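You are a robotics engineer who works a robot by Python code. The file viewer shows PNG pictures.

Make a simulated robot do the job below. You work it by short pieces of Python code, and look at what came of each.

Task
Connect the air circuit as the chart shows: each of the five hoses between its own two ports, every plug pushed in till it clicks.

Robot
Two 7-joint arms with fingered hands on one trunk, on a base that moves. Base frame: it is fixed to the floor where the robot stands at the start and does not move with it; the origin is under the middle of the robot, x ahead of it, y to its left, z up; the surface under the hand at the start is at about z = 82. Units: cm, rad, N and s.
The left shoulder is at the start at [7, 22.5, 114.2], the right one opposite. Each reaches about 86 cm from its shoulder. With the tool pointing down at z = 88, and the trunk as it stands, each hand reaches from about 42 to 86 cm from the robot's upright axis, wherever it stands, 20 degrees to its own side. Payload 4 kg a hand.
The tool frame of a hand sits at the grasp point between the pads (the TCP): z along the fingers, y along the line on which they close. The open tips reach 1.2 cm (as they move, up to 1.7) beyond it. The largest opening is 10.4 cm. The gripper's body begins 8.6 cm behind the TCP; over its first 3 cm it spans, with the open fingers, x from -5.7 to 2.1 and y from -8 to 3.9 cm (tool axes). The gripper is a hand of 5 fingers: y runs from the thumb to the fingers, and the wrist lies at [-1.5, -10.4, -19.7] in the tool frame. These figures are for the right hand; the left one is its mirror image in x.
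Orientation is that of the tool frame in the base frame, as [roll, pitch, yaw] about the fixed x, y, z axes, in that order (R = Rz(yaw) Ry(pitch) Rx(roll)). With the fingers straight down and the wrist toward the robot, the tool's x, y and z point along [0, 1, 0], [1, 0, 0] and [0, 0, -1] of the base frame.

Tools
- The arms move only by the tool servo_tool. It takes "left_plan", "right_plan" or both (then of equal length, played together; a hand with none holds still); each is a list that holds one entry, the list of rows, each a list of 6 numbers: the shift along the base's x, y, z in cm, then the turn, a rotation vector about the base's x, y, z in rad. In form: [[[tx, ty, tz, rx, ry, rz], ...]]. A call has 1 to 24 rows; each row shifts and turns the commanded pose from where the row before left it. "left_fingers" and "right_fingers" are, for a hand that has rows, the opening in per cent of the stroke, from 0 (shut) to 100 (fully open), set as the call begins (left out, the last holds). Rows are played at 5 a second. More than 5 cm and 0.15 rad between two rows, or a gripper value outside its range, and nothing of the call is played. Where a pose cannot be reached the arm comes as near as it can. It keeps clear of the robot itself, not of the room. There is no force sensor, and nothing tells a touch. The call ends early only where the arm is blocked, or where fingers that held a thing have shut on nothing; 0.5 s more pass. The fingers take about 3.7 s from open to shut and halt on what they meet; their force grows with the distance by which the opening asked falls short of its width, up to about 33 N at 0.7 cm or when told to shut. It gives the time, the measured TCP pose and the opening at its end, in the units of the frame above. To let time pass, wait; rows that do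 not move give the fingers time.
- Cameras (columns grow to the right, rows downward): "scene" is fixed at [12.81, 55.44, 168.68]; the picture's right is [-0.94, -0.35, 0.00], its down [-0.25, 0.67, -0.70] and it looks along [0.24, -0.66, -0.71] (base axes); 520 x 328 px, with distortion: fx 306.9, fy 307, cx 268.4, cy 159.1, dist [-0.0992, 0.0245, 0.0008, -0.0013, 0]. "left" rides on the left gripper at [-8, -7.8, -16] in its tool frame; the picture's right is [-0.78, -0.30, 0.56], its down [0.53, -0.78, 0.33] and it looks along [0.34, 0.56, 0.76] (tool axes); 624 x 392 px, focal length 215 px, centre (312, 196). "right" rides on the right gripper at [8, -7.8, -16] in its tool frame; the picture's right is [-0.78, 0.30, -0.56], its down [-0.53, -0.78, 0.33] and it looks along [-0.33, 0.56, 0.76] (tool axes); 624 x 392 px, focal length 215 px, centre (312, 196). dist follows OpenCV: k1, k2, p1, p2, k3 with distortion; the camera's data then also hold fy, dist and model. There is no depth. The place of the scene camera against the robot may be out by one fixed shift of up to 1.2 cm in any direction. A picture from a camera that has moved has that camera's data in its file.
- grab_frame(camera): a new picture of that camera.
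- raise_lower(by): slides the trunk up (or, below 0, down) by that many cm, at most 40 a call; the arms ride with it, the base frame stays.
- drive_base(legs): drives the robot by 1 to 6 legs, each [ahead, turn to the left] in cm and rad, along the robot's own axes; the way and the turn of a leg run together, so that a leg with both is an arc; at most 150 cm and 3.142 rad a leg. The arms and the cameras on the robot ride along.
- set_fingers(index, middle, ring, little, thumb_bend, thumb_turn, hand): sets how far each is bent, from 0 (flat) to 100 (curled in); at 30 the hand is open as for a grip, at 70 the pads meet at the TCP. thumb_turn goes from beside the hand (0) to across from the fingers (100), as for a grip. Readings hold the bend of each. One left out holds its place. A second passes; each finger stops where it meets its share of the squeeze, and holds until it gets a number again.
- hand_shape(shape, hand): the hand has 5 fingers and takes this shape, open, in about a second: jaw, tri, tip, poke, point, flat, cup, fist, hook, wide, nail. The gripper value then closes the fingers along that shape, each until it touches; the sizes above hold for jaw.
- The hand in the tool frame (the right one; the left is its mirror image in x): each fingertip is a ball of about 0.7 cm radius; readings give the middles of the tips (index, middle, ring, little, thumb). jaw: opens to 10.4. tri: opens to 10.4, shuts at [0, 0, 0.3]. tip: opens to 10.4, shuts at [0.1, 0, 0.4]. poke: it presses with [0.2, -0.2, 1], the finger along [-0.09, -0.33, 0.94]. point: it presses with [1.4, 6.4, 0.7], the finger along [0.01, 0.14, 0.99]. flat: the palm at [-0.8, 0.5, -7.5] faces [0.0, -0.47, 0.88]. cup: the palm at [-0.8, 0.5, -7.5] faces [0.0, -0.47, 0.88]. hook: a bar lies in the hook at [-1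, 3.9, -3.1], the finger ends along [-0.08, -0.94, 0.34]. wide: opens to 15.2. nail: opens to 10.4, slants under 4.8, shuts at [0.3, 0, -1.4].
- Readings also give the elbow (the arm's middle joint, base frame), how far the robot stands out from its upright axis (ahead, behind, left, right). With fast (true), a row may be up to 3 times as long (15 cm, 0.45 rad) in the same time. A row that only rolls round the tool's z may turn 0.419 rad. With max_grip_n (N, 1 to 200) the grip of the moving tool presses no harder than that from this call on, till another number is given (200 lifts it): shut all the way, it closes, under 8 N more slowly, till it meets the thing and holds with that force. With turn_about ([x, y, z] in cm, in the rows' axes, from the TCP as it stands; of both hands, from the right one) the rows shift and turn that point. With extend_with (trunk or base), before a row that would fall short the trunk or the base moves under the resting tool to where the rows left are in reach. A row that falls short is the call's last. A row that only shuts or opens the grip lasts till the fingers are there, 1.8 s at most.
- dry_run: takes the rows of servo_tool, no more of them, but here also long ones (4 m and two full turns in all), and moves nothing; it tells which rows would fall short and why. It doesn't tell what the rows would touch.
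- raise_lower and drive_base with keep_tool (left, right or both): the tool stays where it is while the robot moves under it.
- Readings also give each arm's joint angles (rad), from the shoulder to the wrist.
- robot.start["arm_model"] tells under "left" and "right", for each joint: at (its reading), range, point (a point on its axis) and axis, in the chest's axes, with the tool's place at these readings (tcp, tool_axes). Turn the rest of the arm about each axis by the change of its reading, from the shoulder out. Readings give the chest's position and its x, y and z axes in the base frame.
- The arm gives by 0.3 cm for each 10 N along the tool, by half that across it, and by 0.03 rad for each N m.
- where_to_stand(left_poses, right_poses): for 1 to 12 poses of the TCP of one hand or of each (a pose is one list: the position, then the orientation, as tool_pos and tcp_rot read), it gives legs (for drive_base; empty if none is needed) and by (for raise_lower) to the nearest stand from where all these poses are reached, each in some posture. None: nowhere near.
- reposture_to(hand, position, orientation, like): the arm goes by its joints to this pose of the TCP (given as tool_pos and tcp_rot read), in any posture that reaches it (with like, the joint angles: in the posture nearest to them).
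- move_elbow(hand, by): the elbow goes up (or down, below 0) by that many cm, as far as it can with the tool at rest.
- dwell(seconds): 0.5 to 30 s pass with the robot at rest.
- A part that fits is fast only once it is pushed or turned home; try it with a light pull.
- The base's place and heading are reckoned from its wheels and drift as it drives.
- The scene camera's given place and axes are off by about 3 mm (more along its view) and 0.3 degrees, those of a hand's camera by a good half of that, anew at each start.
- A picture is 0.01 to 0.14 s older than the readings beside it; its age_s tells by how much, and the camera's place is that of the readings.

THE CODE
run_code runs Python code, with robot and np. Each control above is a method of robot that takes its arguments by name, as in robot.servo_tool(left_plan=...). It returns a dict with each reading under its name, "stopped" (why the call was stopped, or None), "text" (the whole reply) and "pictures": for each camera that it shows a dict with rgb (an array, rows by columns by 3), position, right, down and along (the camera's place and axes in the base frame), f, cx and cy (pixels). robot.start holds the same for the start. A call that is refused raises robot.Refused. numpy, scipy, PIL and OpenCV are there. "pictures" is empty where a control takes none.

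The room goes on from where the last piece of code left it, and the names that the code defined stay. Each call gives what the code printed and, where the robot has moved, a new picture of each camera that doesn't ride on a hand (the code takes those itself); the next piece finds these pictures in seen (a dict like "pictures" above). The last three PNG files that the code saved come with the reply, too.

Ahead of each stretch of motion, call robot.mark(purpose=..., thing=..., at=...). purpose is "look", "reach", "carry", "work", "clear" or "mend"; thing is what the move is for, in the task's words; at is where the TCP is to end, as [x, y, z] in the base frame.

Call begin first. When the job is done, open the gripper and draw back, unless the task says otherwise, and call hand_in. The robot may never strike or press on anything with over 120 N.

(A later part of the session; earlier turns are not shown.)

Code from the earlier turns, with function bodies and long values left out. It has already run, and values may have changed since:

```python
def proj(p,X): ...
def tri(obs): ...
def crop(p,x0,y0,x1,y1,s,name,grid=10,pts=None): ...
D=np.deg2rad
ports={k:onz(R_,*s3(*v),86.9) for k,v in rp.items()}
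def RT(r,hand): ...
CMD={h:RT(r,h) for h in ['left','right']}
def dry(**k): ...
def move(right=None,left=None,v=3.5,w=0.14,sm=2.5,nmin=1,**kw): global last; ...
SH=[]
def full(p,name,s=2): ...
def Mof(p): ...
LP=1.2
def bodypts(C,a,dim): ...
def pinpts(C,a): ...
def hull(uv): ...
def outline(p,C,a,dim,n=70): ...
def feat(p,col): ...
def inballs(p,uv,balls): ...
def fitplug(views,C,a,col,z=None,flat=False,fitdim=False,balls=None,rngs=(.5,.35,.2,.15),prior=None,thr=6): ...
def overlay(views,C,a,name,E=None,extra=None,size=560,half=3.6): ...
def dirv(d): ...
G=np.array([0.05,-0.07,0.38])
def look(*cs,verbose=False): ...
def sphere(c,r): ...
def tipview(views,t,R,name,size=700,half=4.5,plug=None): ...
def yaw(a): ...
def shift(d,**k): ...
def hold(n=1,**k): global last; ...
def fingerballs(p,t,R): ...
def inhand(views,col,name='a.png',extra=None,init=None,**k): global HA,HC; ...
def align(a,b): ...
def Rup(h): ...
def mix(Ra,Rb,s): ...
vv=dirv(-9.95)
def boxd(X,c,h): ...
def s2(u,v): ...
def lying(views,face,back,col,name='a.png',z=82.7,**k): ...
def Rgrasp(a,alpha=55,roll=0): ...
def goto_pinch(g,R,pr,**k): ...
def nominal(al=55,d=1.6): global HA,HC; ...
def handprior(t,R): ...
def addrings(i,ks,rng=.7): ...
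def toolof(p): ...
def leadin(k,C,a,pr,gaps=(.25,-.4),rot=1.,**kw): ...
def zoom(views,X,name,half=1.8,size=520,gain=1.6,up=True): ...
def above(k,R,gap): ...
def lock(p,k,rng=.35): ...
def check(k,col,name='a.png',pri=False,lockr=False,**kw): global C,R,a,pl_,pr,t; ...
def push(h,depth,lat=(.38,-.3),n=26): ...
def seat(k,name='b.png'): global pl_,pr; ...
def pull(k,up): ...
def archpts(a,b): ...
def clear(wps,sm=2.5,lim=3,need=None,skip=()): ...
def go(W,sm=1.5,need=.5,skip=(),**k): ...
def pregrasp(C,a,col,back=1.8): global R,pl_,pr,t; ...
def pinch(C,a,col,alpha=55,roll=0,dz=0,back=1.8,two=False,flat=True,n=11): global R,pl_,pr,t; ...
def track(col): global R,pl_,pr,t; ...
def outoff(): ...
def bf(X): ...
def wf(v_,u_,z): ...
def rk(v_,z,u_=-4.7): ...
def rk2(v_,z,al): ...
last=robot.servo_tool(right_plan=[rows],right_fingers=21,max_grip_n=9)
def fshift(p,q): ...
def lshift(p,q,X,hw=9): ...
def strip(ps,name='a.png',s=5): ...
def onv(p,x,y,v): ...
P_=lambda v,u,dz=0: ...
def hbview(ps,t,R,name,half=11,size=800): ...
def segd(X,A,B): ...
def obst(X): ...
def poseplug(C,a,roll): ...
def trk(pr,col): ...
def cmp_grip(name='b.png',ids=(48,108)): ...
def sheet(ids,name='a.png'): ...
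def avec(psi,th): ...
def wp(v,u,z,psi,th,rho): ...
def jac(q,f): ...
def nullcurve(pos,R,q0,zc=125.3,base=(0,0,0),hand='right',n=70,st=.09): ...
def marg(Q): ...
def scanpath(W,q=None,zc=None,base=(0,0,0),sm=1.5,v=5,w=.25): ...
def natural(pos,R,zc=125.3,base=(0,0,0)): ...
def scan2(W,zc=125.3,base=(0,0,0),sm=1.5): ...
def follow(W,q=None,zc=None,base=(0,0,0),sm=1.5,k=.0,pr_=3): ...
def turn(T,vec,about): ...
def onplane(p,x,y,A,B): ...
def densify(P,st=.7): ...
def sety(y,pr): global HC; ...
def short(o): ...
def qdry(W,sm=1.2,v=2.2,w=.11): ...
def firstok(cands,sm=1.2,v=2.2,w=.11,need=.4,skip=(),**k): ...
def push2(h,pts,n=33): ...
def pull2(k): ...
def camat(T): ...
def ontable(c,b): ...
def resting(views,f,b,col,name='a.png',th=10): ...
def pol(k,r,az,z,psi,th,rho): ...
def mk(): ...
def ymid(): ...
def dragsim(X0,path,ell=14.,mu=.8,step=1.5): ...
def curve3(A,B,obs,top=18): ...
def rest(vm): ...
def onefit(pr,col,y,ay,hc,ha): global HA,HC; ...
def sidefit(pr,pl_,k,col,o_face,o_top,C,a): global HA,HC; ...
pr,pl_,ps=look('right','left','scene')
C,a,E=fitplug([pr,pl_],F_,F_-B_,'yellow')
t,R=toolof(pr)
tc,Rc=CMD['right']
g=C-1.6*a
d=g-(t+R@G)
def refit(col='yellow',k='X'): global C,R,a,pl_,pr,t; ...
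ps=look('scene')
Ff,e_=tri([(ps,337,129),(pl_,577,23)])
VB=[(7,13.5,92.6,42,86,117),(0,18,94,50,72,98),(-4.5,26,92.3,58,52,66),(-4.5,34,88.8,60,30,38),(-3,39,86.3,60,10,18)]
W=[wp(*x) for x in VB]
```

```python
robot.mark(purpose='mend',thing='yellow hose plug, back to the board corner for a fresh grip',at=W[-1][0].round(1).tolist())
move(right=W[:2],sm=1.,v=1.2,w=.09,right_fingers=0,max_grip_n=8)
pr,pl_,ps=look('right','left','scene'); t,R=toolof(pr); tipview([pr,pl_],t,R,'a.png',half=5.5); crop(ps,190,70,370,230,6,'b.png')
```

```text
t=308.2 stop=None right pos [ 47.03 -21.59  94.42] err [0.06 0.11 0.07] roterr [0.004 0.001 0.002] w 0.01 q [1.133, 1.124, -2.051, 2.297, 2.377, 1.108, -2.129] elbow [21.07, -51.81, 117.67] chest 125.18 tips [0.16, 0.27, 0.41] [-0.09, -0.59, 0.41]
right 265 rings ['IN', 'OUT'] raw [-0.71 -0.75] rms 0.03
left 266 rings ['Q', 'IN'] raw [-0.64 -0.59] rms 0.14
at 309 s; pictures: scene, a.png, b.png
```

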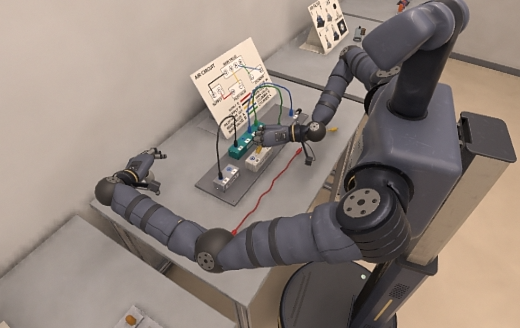

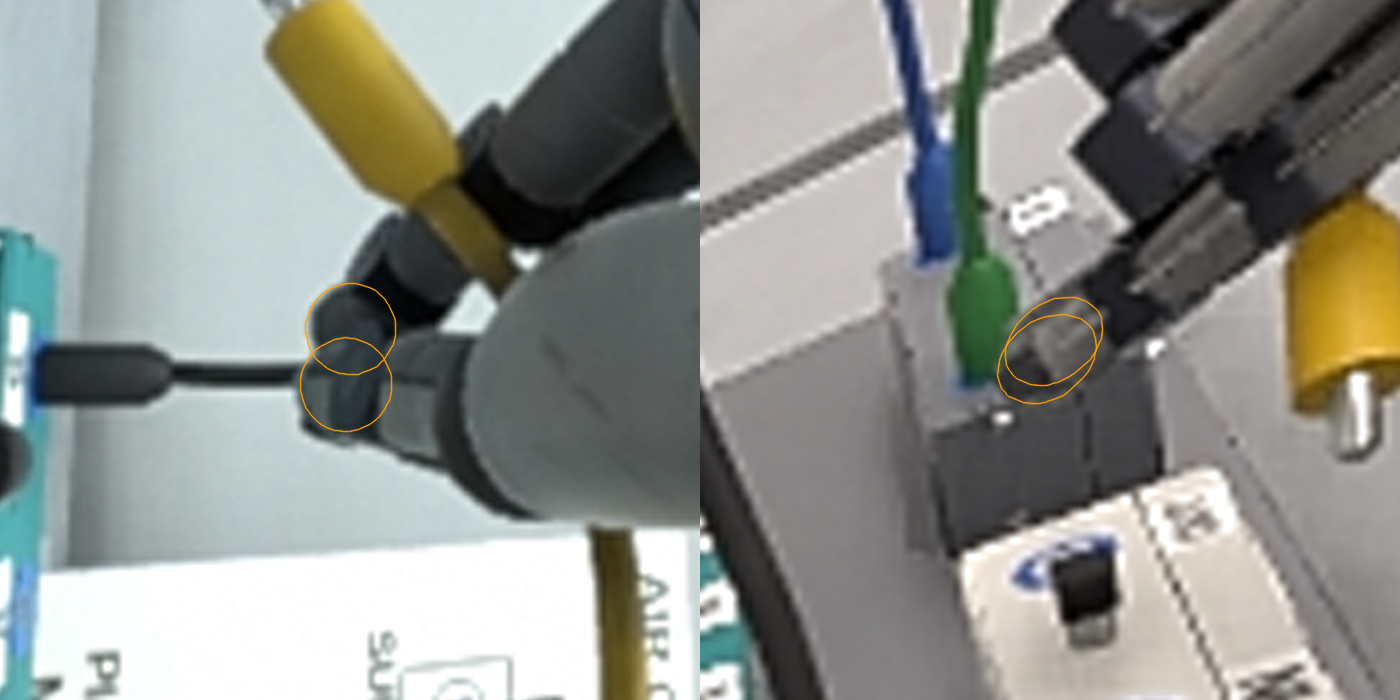

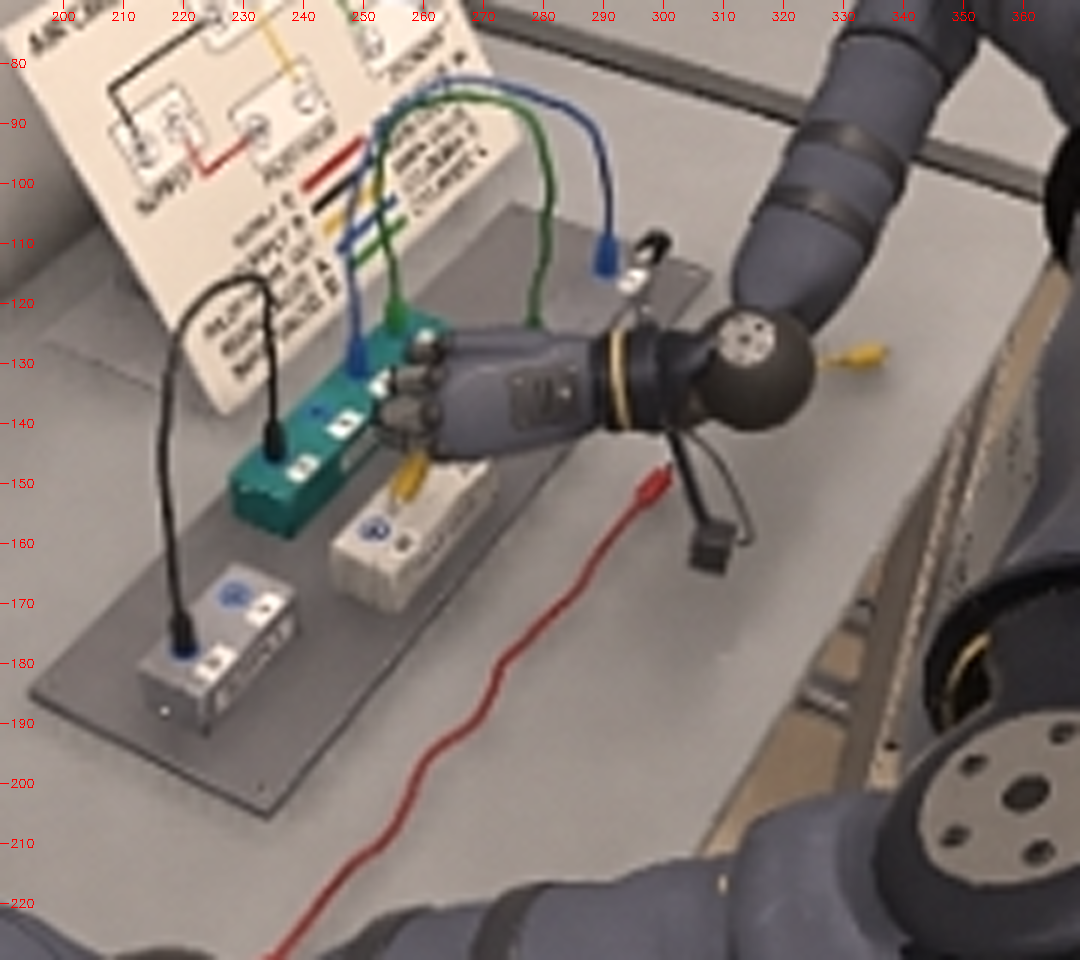

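```python
move(right=W[2:4],sm=1.2,v=1.8,w=.11)
pr,pl_,ps=look('right','left','scene'); t,R=toolof(pr); crop(pr,220,160,360,290,7,'a.png'); crop(pl_,484,100,624,260,6,'c.png'); crop(ps,190,70,370,230,6,'b.png')
```

```text
t=313.7 stop=None right pos [45.28 -5.33 89.17] err [-0.1   0.05 -0.04] roterr [ 0.004 -0.006 -0.003] w 0.01 q [0.48, 0.419, -1.395, 2.053, 2.47, 1.677, -1.688] elbow [21.54, -34.0, 97.79] chest 125.14 tips [0.17, 0.19, 0.41] [-0.23, -0.68, 0.39]
left 269 rings ['Q', 'IN'] raw [-0.56 -0.69] rms 0.1
at 314 s; pictures: scene, a.png, c.png, b.png
```

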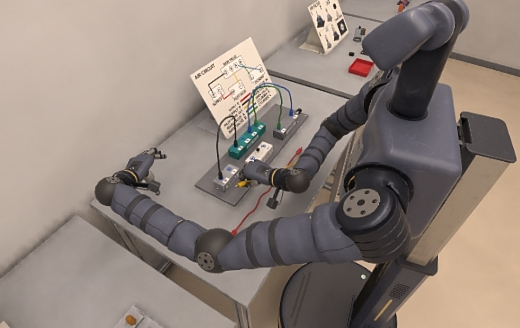

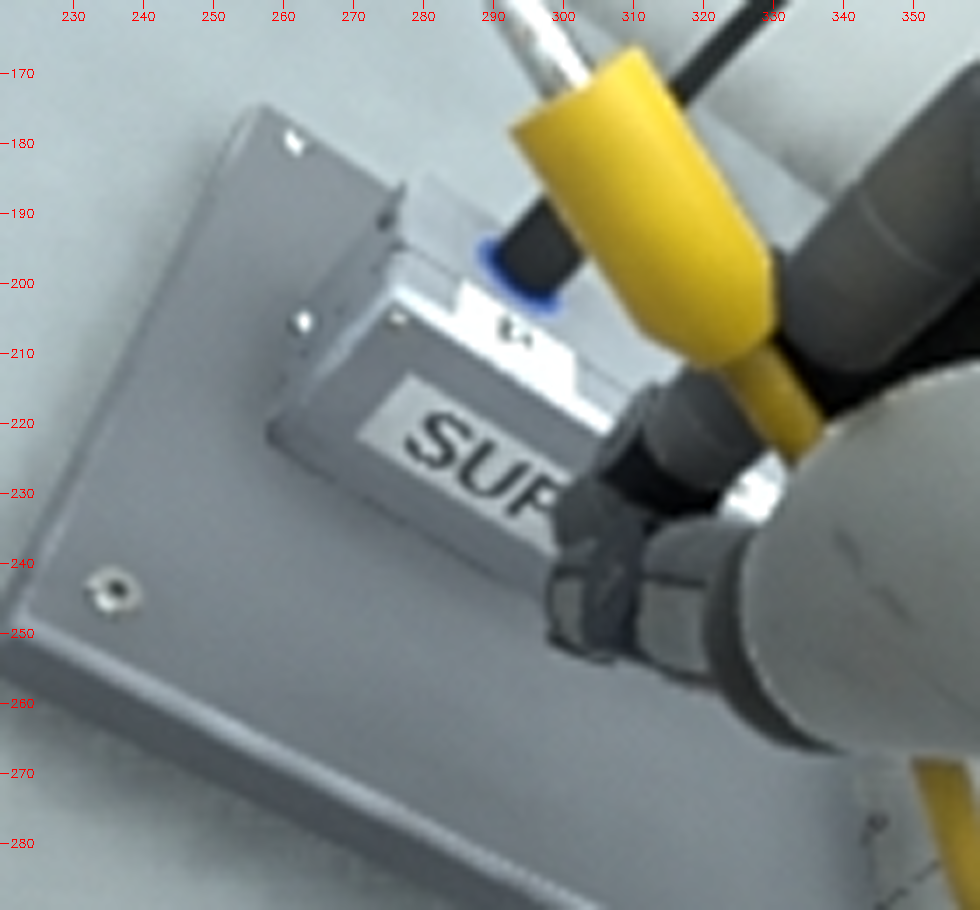

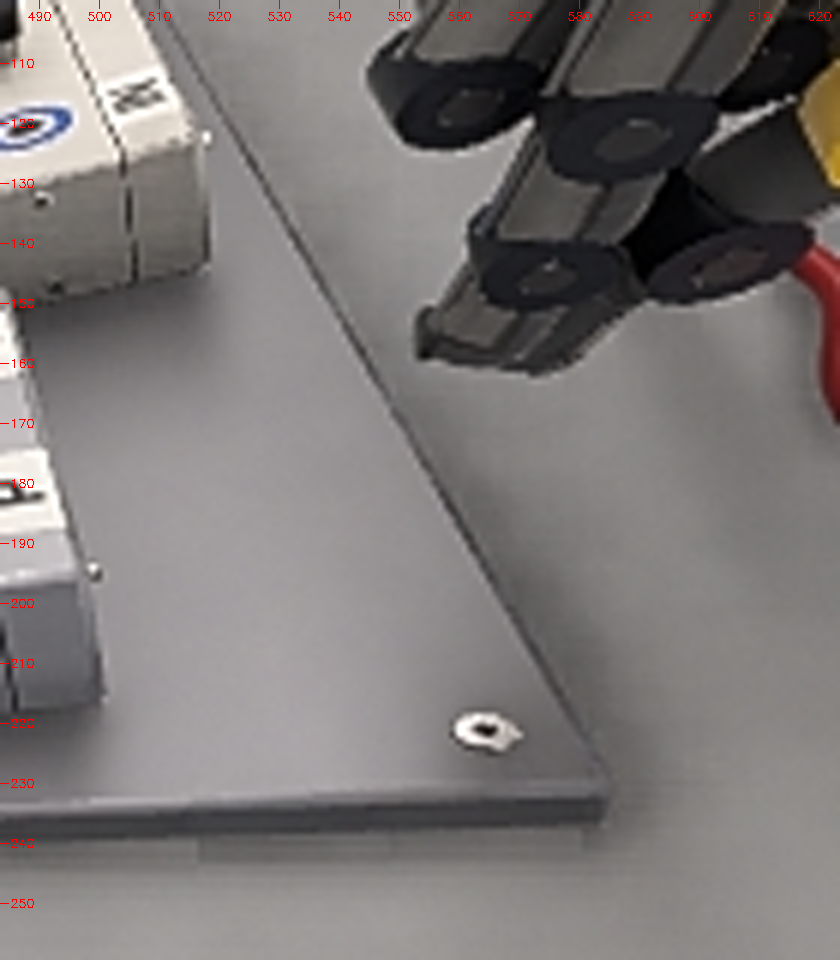

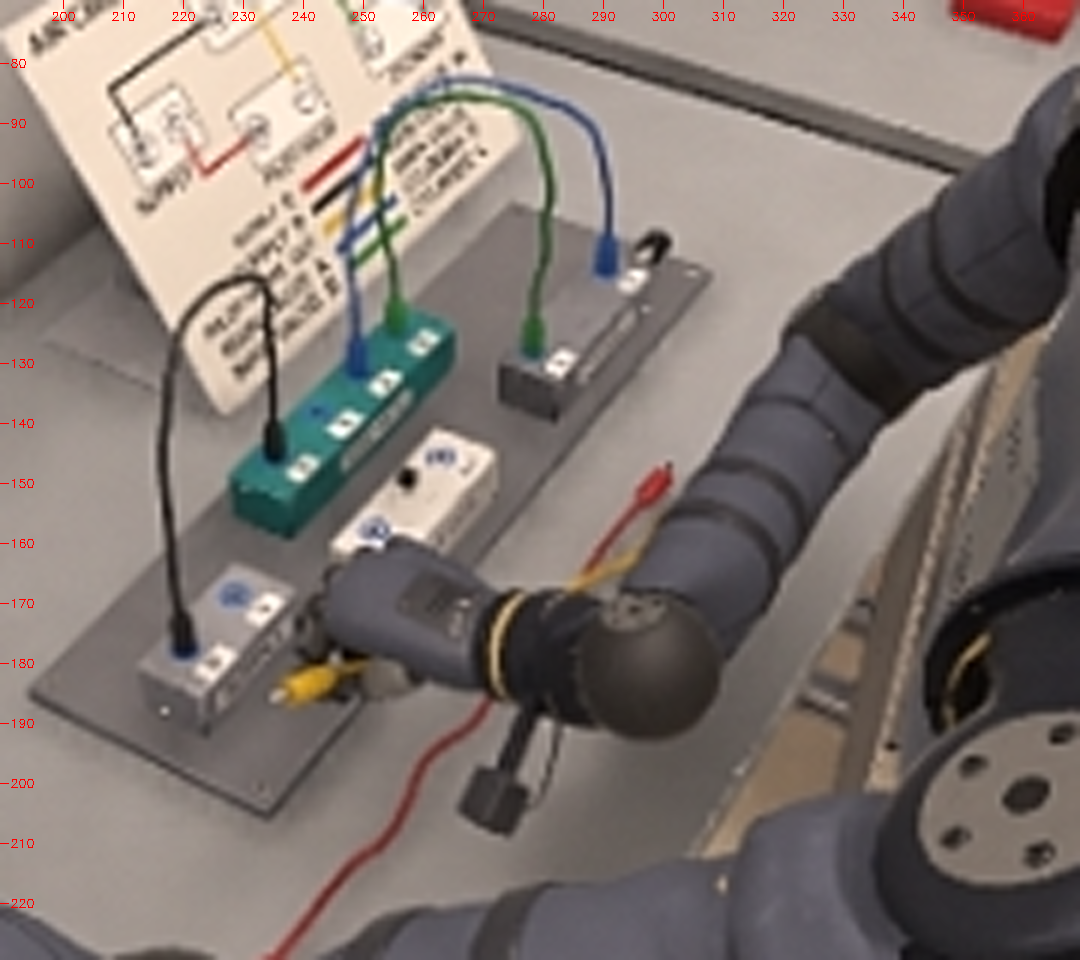

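```python
F_,e_=tri([(pr,301.5,172.5),(ps,237.3,184.5)]); B_,e2=tri([(pr,325,210),(ps,245.5,182)]); print(F_,e_,B_,e2)
C,a,E=fitplug([pr,ps],F_,F_-B_,'yellow'); print(bf(C),bf(C-3*a),bf(t),R.T@(C-t),R.T@a)
full(pr,'a.png')
for x in [(-2.2,38.2,84.4,62,25,12),(-2.5,38.2,84.4,62,15,15),(-2.5,38.2,84.4,62,30,10)]:
    W=[wp(-3.2,37.6,86.8,61,(30+x[4])/2,22),wp(*x)]; clear(W,sm=.8); print(qdry(W,.8))
    T=W[-1]; print('face',bf(T[0]+T[1]@R.T@(C-t)),'crotch',bf(T[0]+T[1]@[0,-1.5,-4]))
```

```text
[43.363  0.372 94.587] [array([-1.7, -0.2]), array([ 0.2, -0.3])] [41.544 -1.706 94.087] [array([0.3, 0.1]), array([-0.,  0.])]
yellow face [43.19  0.83 94.85] axis [0.453 0.854 0.255] yaw 62.1 n [42, 48] med 0.21 
[-7.91 39.62 94.85] [-8.8  36.86 94.09] [-4.67 34.04 89.27] [ 5.512  0.332 -6.494] [ 0.914  0.401 -0.063]
clearance {'table': (1.3, 'tips', 0.92), 'supply': (0.5, 'index', 0.92), 'board': (0.5, 'tips', 0.92)}
every row is in reach
face [-2.3  42.49 92.06] crotch [-4.56 37.86 88.41]
clearance {'table': (1.2, 'tips', 0.92), 'supply': (0.9, 'index', 0.92), 'board': (0.4, 'tips', 0.92)}
every row is in reach
face [-3.47 41.29 92.57] crotch [-5.24 37.23 88.05]
clearance {'table': (1.3, 'tips', 0.92), 'supply': (0.6, 'index', 0.92), 'board': (0.5, 'tips', 0.92)}
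every row is in reach
face [-2.11 43.04 91.72] crotch [-4.63 38.19 88.55]
at 316 s; pictures: scene, a.png
```

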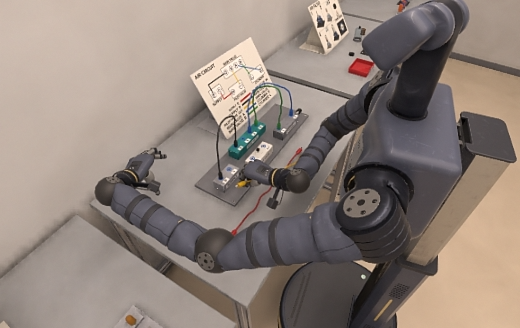

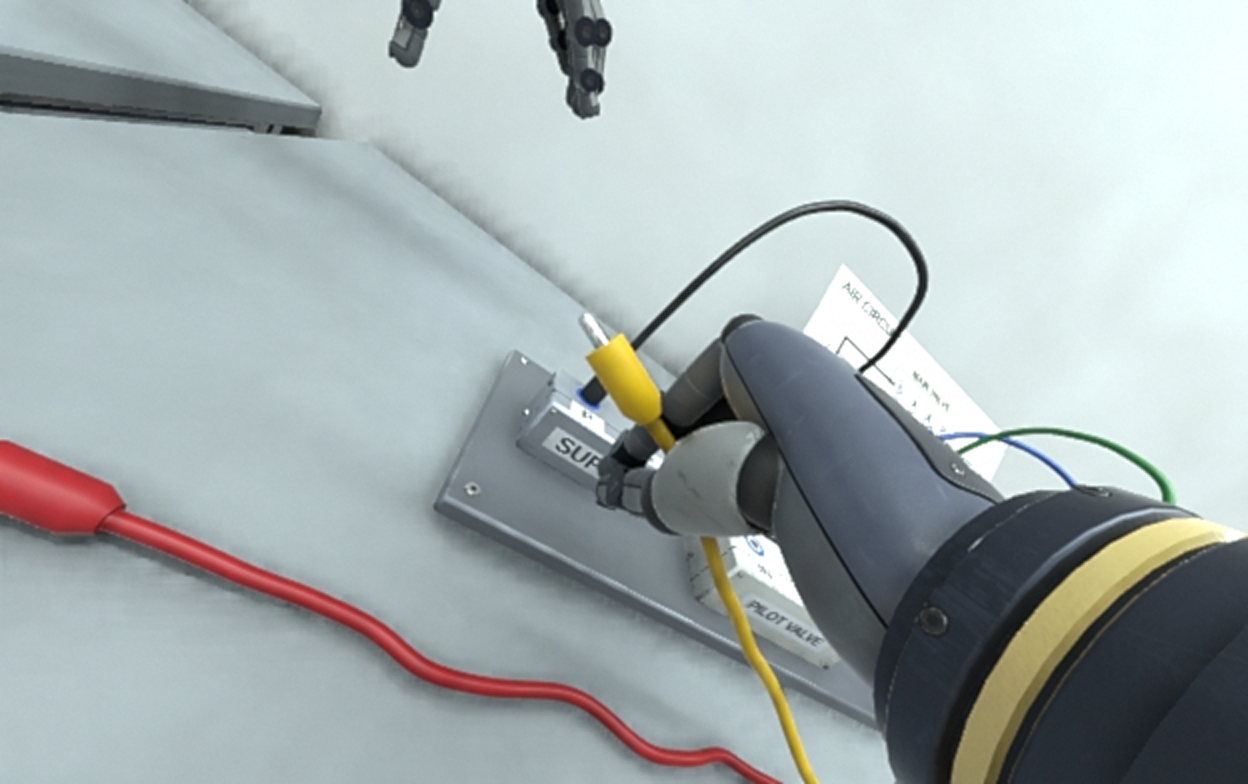

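```python
for x in [(-3.5,36.4,84.5,76,35,8),(-3.5,35.5,84.5,76,45,8),(-3.5,37.3,84.5,76,25,8)]:
    W=[wp(-4,(34+x[1])/2+.4,86.8,68,(30+x[4])/2,20),wp(*x)]; clear(W,sm=.8); print(qdry(W,.8))
    T=W[-1]; print('face',bf(T[0]+T[1]@[5.3,.8,-5.8]),'crotch',bf(T[0]+T[1]@[0,-1.5,-5.7]))
    follow(W,sm=.8,pr_=20)
```

```text
clearance {'table': (1.5, 'tips', 0.92), 'supply': (1.1, 'index', 0.92), 'board': (0.7, 'tips', 0.92)}
every row is in reach
face [-3.39 41.6  90.77] crotch [-5.62 36.28 90.43]
0 [ 0.48  0.42 -1.39  2.05  2.48  1.67 -1.69] 0.33 [ 21.7 -34.2  97.9]
8 [ 0.53  0.33 -1.17  1.91  3.02  1.64 -1.83] -0.16 [ 23.8 -31.3  98.1]
clearance {'table': (1.5, 'tips', 0.92), 'supply': (1.1, 'index', 0.92), 'board': (0.7, 'tips', 0.92)}
every row is in reach
face [-3.32 41.71 89.78] crotch [-5.55 36.41 90.39]
0 [ 0.48  0.42 -1.39  2.05  2.48  1.67 -1.69] 0.33 [ 21.7 -34.2  97.9]
9 [ 0.56  0.26 -1.19  1.85  2.99  1.77 -1.95] -0.13 [ 24.9 -29.2  98.2]
clearance {'table': (1.4, 'tips', 0.92), 'supply': (1.2, 'index', 0.92), 'board': (0.7, 'tips', 0.92)}
every row is in reach
face [-3.48 41.33 91.58] crotch [-5.69 36.15 90.3 ]
0 [ 0.48  0.42 -1.39  2.05  2.48  1.67 -1.69] 0.33 [ 21.7 -34.2  97.9]
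9 [ 0.5   0.39 -1.16  1.95  3.03  1.48 -1.71] -0.17 [ 22.6 -33.5  98.1]
at 319 s; pictures: scene
```

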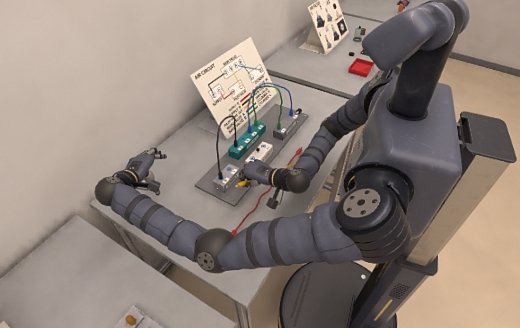

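```python
W=[wp(-3.8,35.6,86.8,66,33,20),wp(-3.2,36.4,84.5,73,35,8)]; clear(W,sm=.8)
move(right=W,sm=.8,v=1.5,w=.11)
hold(1,right_fingers=24)
pr,pl_,ps=look('right','left','scene'); t,R=toolof(pr); full(pr,'a.png'); crop(pl_,484,120,624,280,6,'c.png'); crop(ps,190,90,370,250,6,'b.png')
```

```text
clearance {'table': (1.5, 'tips', 0.92), 'supply': (0.8, 'index', 0.92), 'board': (0.7, 'tips', 0.92)}
t=322.6 stop=None right pos [47.25 -3.24 84.89] err [-0.01  0.04 -0.05] roterr [ 0.003  0.001 -0.   ] w 0.01 q [0.342, 0.197, -0.946, 1.89, 2.841, 1.618, -2.023] elbow [19.0, -27.11, 95.2] chest 125.19 tips [0.17, 0.19, 0.41] [-0.23, -0.68, 0.39]
t=323.8 stop=None right pos [47.22 -3.26 84.87] err [-0.04  0.02 -0.07] roterr [ 0.002 -0.001 -0.   ] w 2.33 q [0.34, 0.199, -0.946, 1.89, 2.84, 1.618, -2.021] elbow [19.0, -27.11, 95.2] chest 125.19 tips [0.0, 1.88, 0.36] [0.04, -2.01, 0.25]
left 272 rings ['Q', 'IN', 'OUT'] raw [-0.61 -0.62] rms 0.17
at 324 s; pictures: scene, a.png, c.png, b.png
```

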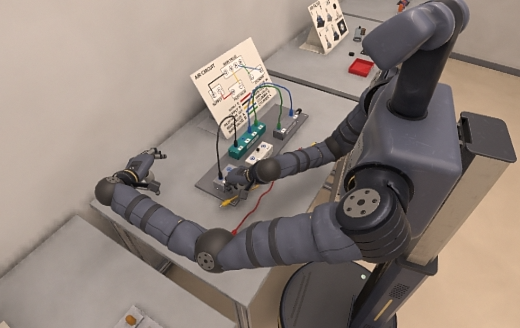

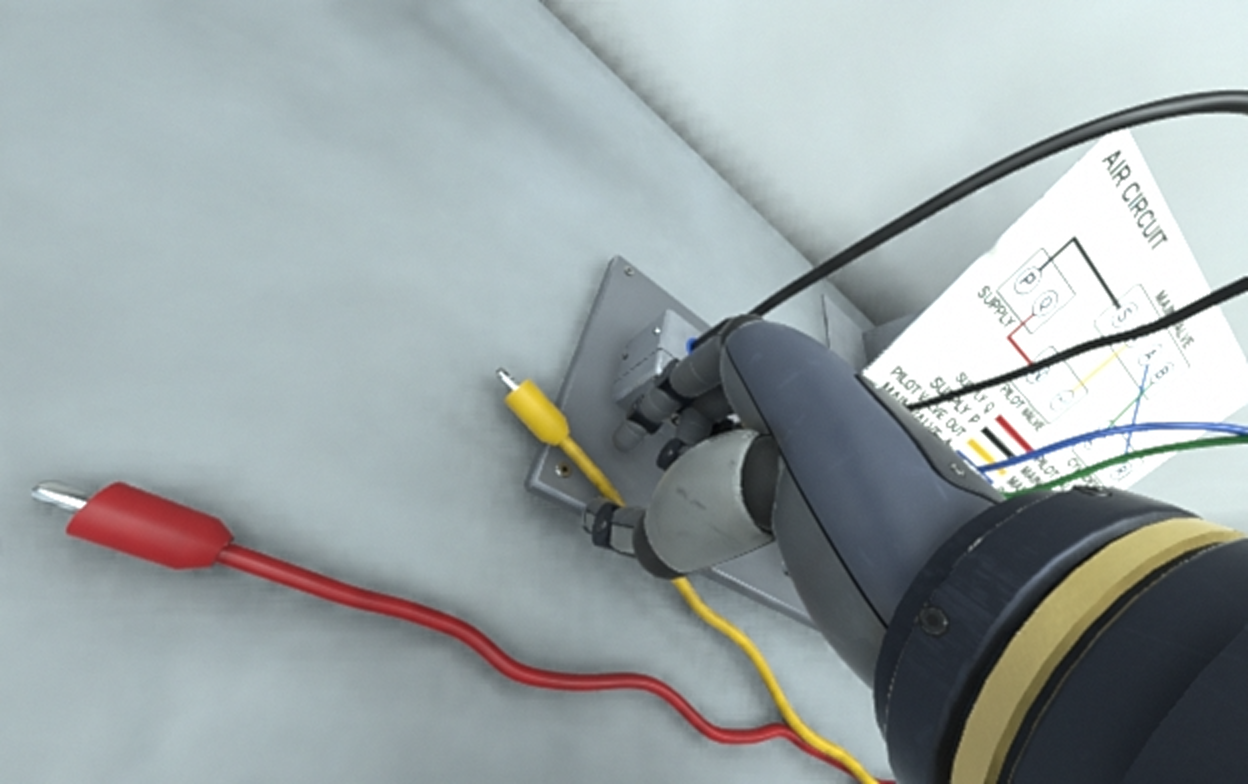

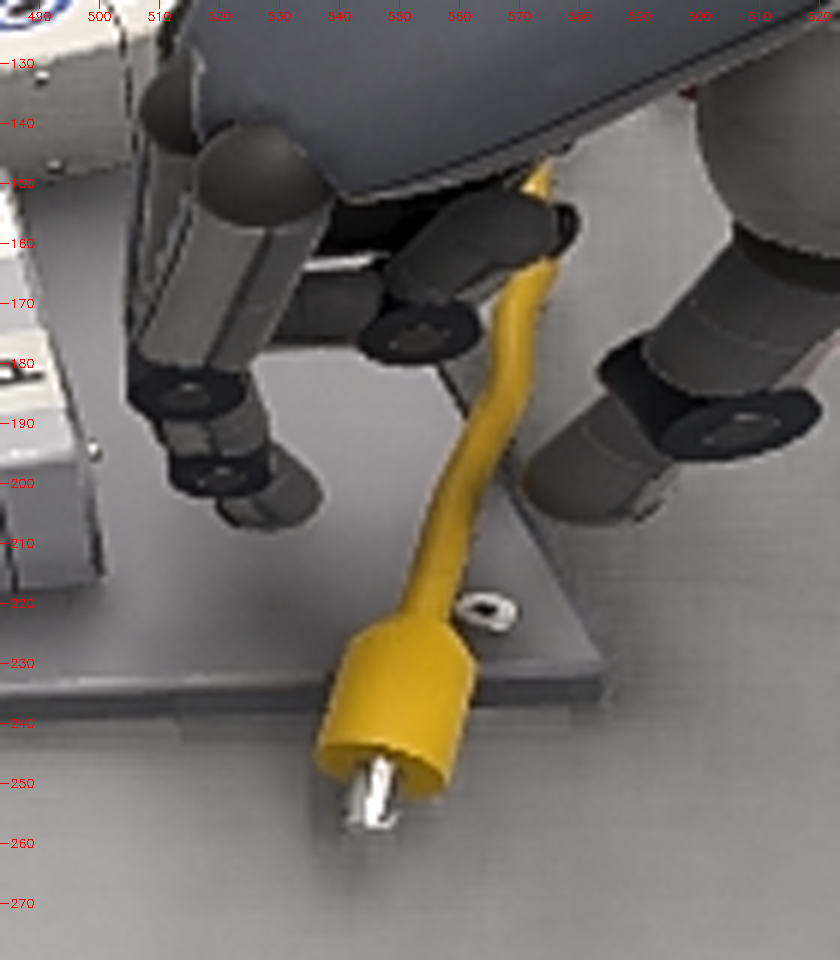

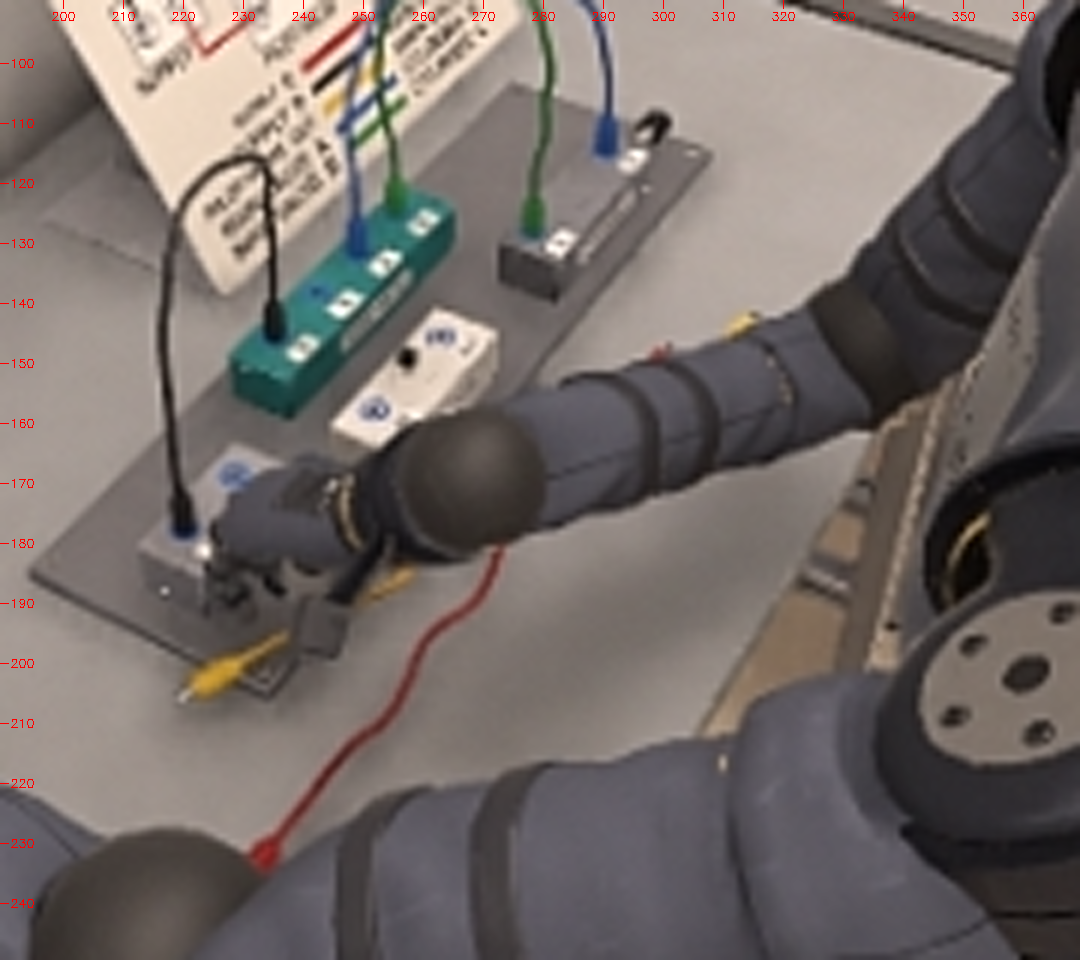

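```python
F_,e_=tri([(pr,*s2(516,391)),(pl_,547,248)]); B_,e2=tri([(pr,*s2(563,438)),(pl_,554,224)]); print(F_,e_,B_,e2)
C,a,E=fitplug([pr,pl_],F_,F_-B_,'yellow'); overlay([pr,pl_],C,a,'a.png',E); print(bf(C),bf(C-1.6*a),bf(C-3*a))
def approach(C,a,al=58,roll=10,back=1.55,e=0.):
    tc,Rc=CMD['right']; R1=Rgrasp(a,al,roll); n_=R1@np.array([-np.cos(D(al)),0,np.sin(D(al))]); g1=C-back*a-e*n_
    return (g1-R1@G,R1)
T=approach(C,a,58,10,1.55,.1); tc,Rc=CMD['right']; g0=tc+Rc@G; g1=T[0]+T[1]@G
Rm=mix(Rc,T[1],.55); W=[((g0+g1)/2+[0,0,.6]-Rm@G,Rm),T]
clear(W,sm=.8); print(qdry(W,.8))
```

```text
[50.058  1.907 83.917] [array([-0.9,  0.1]), array([-0.7, -0.7])] [48.443 -0.586 84.203] [array([-1.1,  0.2]), array([-0.8, -0.8])]
yellow face [50.14  2.15 84.2 ] axis [ 0.54   0.841 -0.04 ] yaw 57.3 n [45, 47] med 0.2 
[-1.29 42.11 84.2 ] [-1.91 40.63 84.27] [-2.45 39.34 84.32]
clearance {'table': (1.2, 'tips', 0.93), 'supply': (0.8, 'index', 0.13), 'board': (0.7, 'tips', 0.0)}
every row is in reach
at 324 s; pictures: scene, a.png
```

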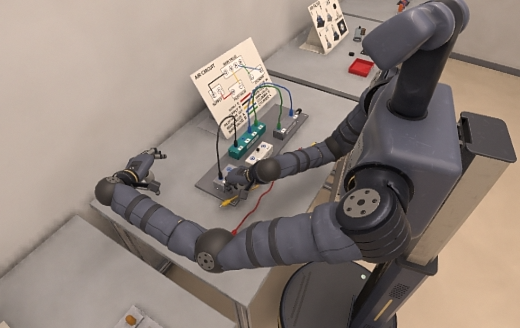

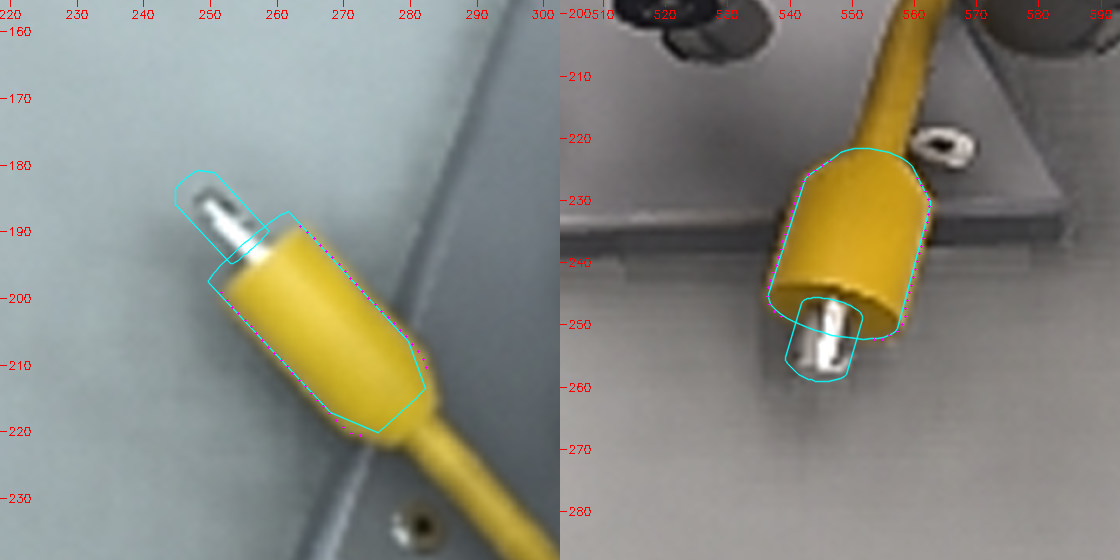

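```python
C,a,E=fitplug([pr,pl_],F_,F_-B_,'yellow',rngs=(.2,.15,.15)); print(bf(C))
C=(C+F_)/2
T=approach(C,a,57,10,1.55,.15); g1=T[0]+T[1]@G
Rm=mix(Rc,T[1],.55); W=[((g0+g1)/2+[0,0,.6]-Rm@G,Rm),T]
robot.mark(purpose='mend',thing='yellow hose plug, fresh grip',at=T[0].round(1).tolist())
move(right=W,sm=.8,v=1.5,w=.11)
pr,pl_=look('right','left'); t,R=toolof(pr)
C,a,E=fitplug([pr,pl_],C,a,'yellow',balls=[fingerballs(p,t,R) for p in (pr,pl_)])
hc=R.T@(C-t);ha=R.T@a; n=np.cross(ha,[0,1,0]); print('behind',(hc-G)@ha,'e',(hc-G)@n,'y',(hc-1.55*ha)[1],'ha',ha,'G',t+R@G)
tipview([pr,pl_],t,R,'a.png',plug=(C,a),half=3.5)
```

```text
yellow face [50.14  2.15 84.2 ] axis [ 0.541  0.84  -0.043] yaw 57.2 n [45, 47] med 0.2 
[-1.29 42.11 84.2 ]
t=325.8 stop=None right pos [49.09  0.64 84.65] err [-0.04  0.1   0.07] roterr [ 0.    -0.005  0.003] w 2.34 q [0.152, 0.161, -0.883, 1.852, 2.573, 1.258, -1.482] elbow [13.2, -26.48, 92.88] chest 125.19 tips [0.0, 1.88, 0.36] [-0.14, -1.97, 0.29]
right 274 rings ['X', 'IN', 'OUT'] raw [ 0.37 -0.23] rms 0.24
left 275 rings ['Q', 'IN'] raw [-0.43 -0.69] rms 0.04
yellow face [50.07  2.02 84.09] axis [ 0.543  0.839 -0.032] yaw 57.1 n [53, 46] med 0.19 
behind 1.3912920454646571 e 0.2385277719891405 y -0.00977386853921559 ha [0.841 0.006 0.54 ] G [49.236  0.916 84.361]
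at 326 s; pictures: scene, a.png
```

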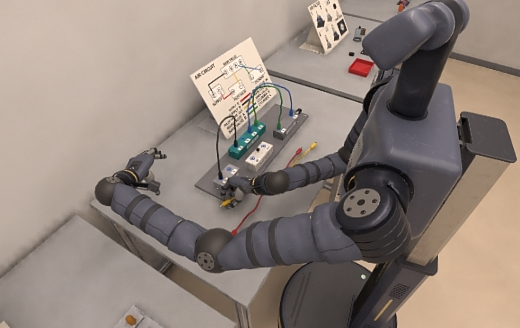

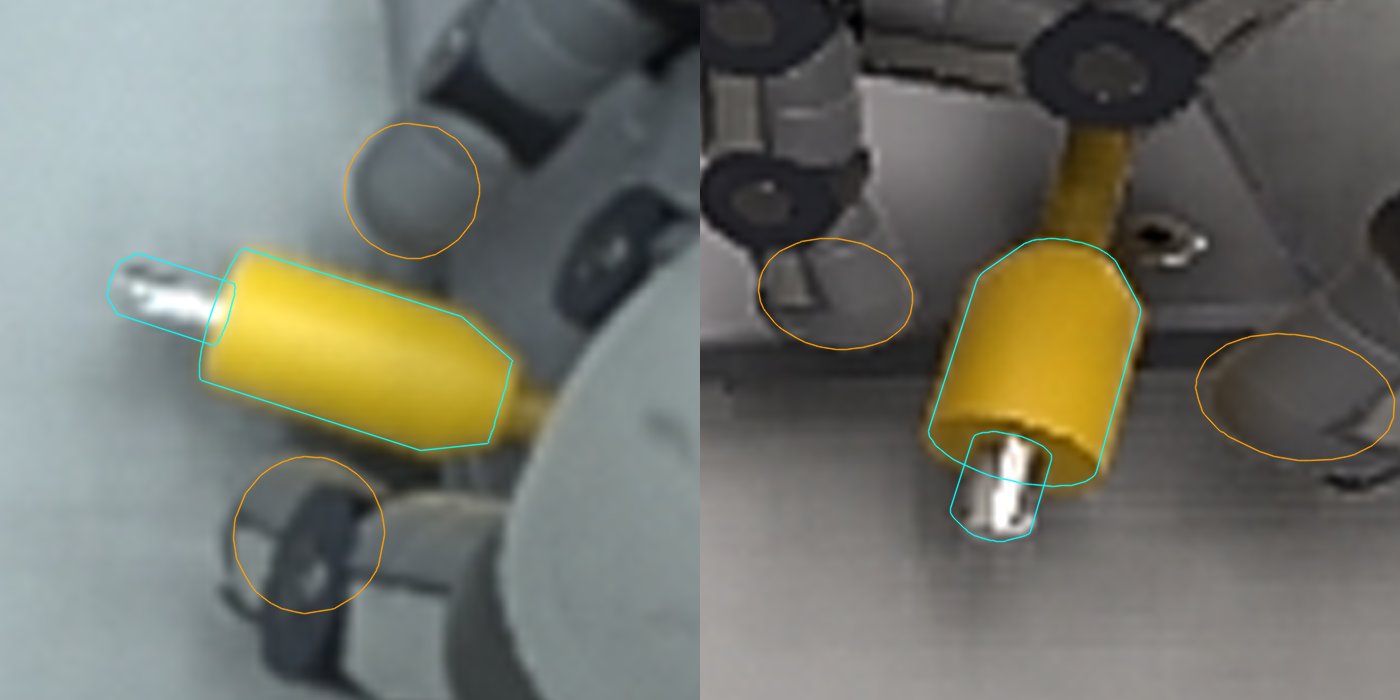

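```python
shift(-.2*a+.21*(R@n),v=.5,sm=0)
hold(1,right_fingers=0,max_grip_n=7); print(last['right_bend'])
pr,pl_=look('right','left'); C,a,t,R=inhand([pr,pl_],'yellow','a.png',init=(C,a)); print('e',outoff())
tipview([pr,pl_],t,R,'a.png',plug=(C,a),half=3.)
sheet([48,183,243,len(SH)-2],'b.png')
```

```text
t=326.5 stop=None right pos [48.99  0.46 84.38] err [-0.06  0.12 -0.  ] roterr [ 0.    -0.005  0.003] w 2.34 q [0.15, 0.166, -0.883, 1.852, 2.573, 1.253, -1.478] elbow [12.99, -26.2, 92.91] chest 125.19 tips [0.0, 1.88, 0.36] [-0.14, -1.97, 0.29]
t=327.8 stop=None right pos [48.99  0.45 84.37] err [-0.06  0.11 -0.01] roterr [-0.001 -0.004  0.003] w 1.22 q [0.15, 0.166, -0.883, 1.852, 2.573, 1.253, -1.478] elbow [12.99, -26.2, 92.91] chest 125.19 tips [0.05, 1.22, 0.42] [-0.01, -1.26, 0.3]
[66.0, 96.0, 98.0, 99.0, 66.0, 100.0]
right 276 rings ['X', 'IN', 'OUT'] raw [-0.18 -0.05] rms 0.22
left 277 rings ['Q', 'IN'] raw [-0.51 -0.66] rms 0.04
yellow face [50.01  1.94 83.98] axis [ 0.514  0.857 -0.04 ] yaw 59.0 n [24, 20] med 0.1 
in tool: face [ 1.3  -0.07  1.23] axis [ 0.84  -0.028  0.541] alpha 57.2 pinch behind face 1.51 off [ 0.02 -0.05 -0.03] | tip [50.63  2.96 83.93]
e 0.03202063408329322
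at 328 s; pictures: scene, a.png, b.png
```

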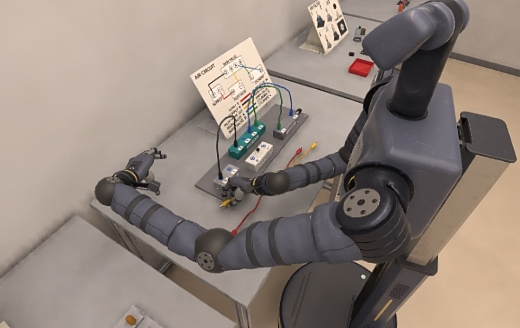

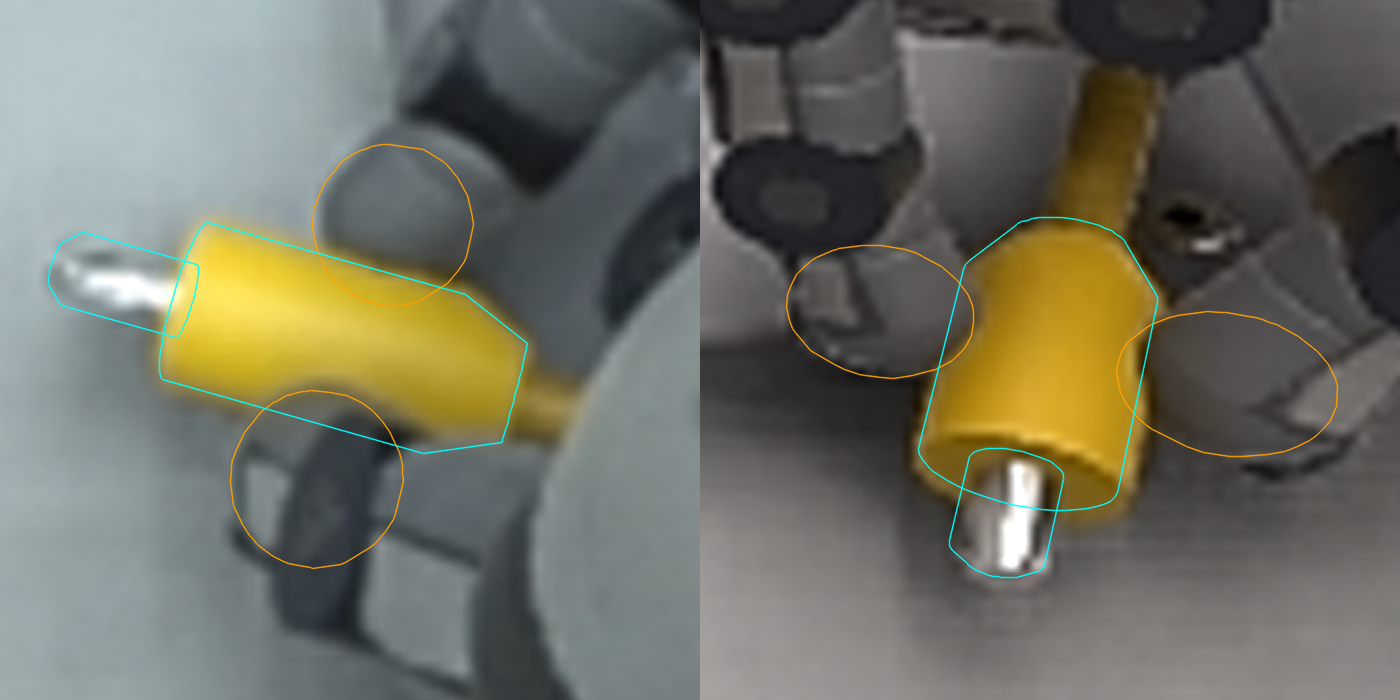

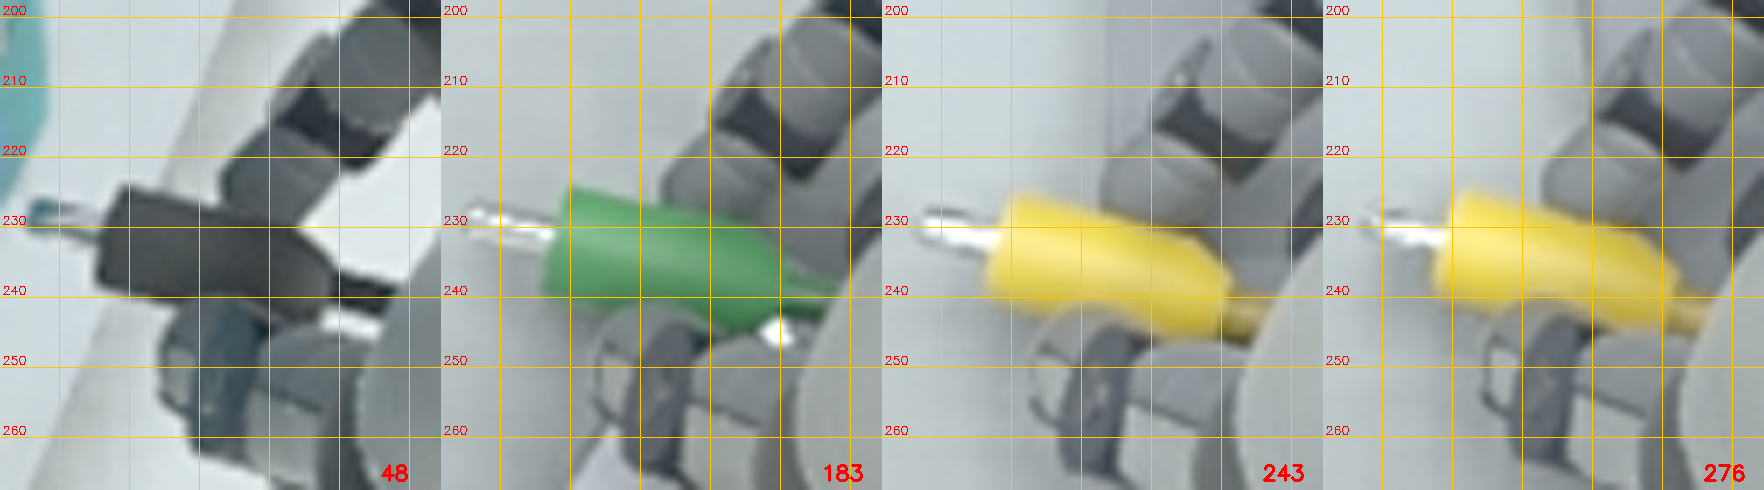

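```python
VX=[(-6,37.5,86.3,66,13,20),(-8,31,88.5,68,33,38),(-6,24,92.3,62,50,62),(2,16,93,50,72,98)]
W=[wp(*x) for x in VX]; clear(W,sm=1.2); print(qdry(W))
tl,Rl=CMD['left']; print(tl,RT(last,'left')[0],bf(tl))
WL=[(tl-9*vv,Rl)]
o=dry(right=W[:2],left=WL,sm=1.2); print(o['text'])
pv=dict(pl_); pv['position']=pl_['position']-9*vv
print({k:proj(pv,X).round() for k,X in ports.items()},proj(pv,archpts('P','S')[::4]).round())
```

```text
clearance {'table': (0.9, 'tips', 0.0), 'supply': (1.1, 'index', 0.0), 'button': (2.6, 'tips', 0.87), 'board': (0.7, 'tips', 0.0)}
every row is in reach
[67.707  7.097 98.126] [67.42  7.18 98.08] [15.16 50.02 98.13]
rows 8 every row is in reach
left fingertips at the last pose, as now bent (base frame): [[59.8, 3.4, 100.5], [61.4, 3.7, 100.2], [63.1, 4.3, 100.4], [64.4, 5.8, 101.8], [56.9, 13.6, 95.5]]
right fingertips at the last pose, as now bent (base frame): [[42.6, -7.5, 89.2], [38.4, -7.9, 93.1], [37.5, -9.4, 93.8], [37.1, -10.5, 94.4], [40.5, -7.6, 88.0]]
every row is in reach
left fingertips at the last pose, as now bent (base frame): [[59.8, 3.4, 100.5], [61.4, 3.7, 100.2], [63.1, 4.3, 100.4], [64.4, 5.8, 101.8], [56.9, 13.6, 95.5]]
right fingertips at the last pose, as now bent (base frame): [[42.6, -7.5, 89.2], [38.4, -7.9, 93.1], [37.5, -9.4, 93.8], [37.1, -10.5, 94.4], [40.5, -7.6, 88.0]]
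{'P': array([394., 196.]), 'Q': array([397., 176.]), 'S': array([378., 147.]), 'X': array([381., 135.]), 'A': array([384., 124.]), 'B': array([386., 115.]), 'IN': array([425., 139.]), 'OUT': array([425., 119.]), 'L': array([426.,  95.]), 'R': array([426.,  79.])} [[387. 182.]
 [376. 159.]
 [373. 135.]
 [364. 118.]
 [358. 103.]
 [343.  73.]
 [337.  66.]
 [349. 101.]]
at 328 s; pictures: scene
```

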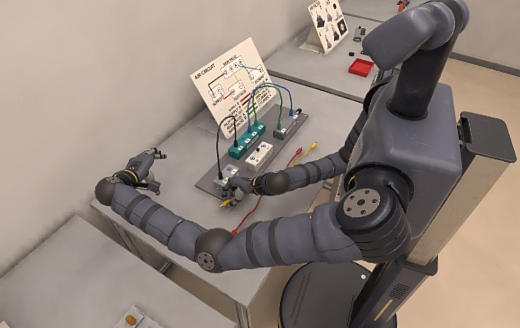

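```python
WL=[(tl-10*vv,Rl)]
robot.mark(purpose='carry',thing='yellow hose plug to main valve port X',at=(ports['X']+[0,0,4]).round(1).tolist())
move(right=W[:2],left=WL,sm=1.2,v=2.2,w=.11,right_fingers=0,max_grip_n=12)
pr,pl_=look('right','left'); C,a,t,R=inhand([pr,pl_],'yellow','a.png'); print('e',outoff())
sheet([48,276,len(SH)-2],'b.png'); full(pl_,'c.png')
```

```text
t=330.1 stop=None right pos [41.44 -7.47 88.84] err [ 0.03  0.16 -0.03] roterr [ 0.001  0.006 -0.001] w 1.21 q [0.12, 0.463, -1.14, 2.18, 2.29, 1.435, -1.958] elbow [11.67, -35.62, 95.34] chest 125.19 tips [0.05, 1.22, 0.42] [-0.04, -1.23, 0.21]
t=330.1 stop=None left pos [57.58  8.7  98.22] err [-0.28 -0.13  0.09] roterr [ 0.005 -0.002  0.005] w 10.36 q [0.661, 0.408, -0.386, 1.424, 1.52, -1.314, -0.867] elbow [27.1, 34.82, 102.08] chest 125.19 tips [-0.61, 5.8, 0.32] [-0.01, -5.88, 0.14]
left 279 rings ['Q', 'IN'] raw [ 0.32 -0.06] rms 0.04
yellow face [42.21 -6.17 87.78] axis [ 0.282  0.83  -0.481] yaw 71.2 n [25, 27] med 0.1 
in tool: face [1.25 0.09 1.34] axis [ 0.883 -0.02   0.469] alpha 62.1 pinch behind face 1.5 off [ 0.13 -0.19 -0.25] | tip [42.55 -5.17 87.2 ]
e 0.28657886460462284
at 330 s; pictures: scene, a.png, b.png, c.png
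```

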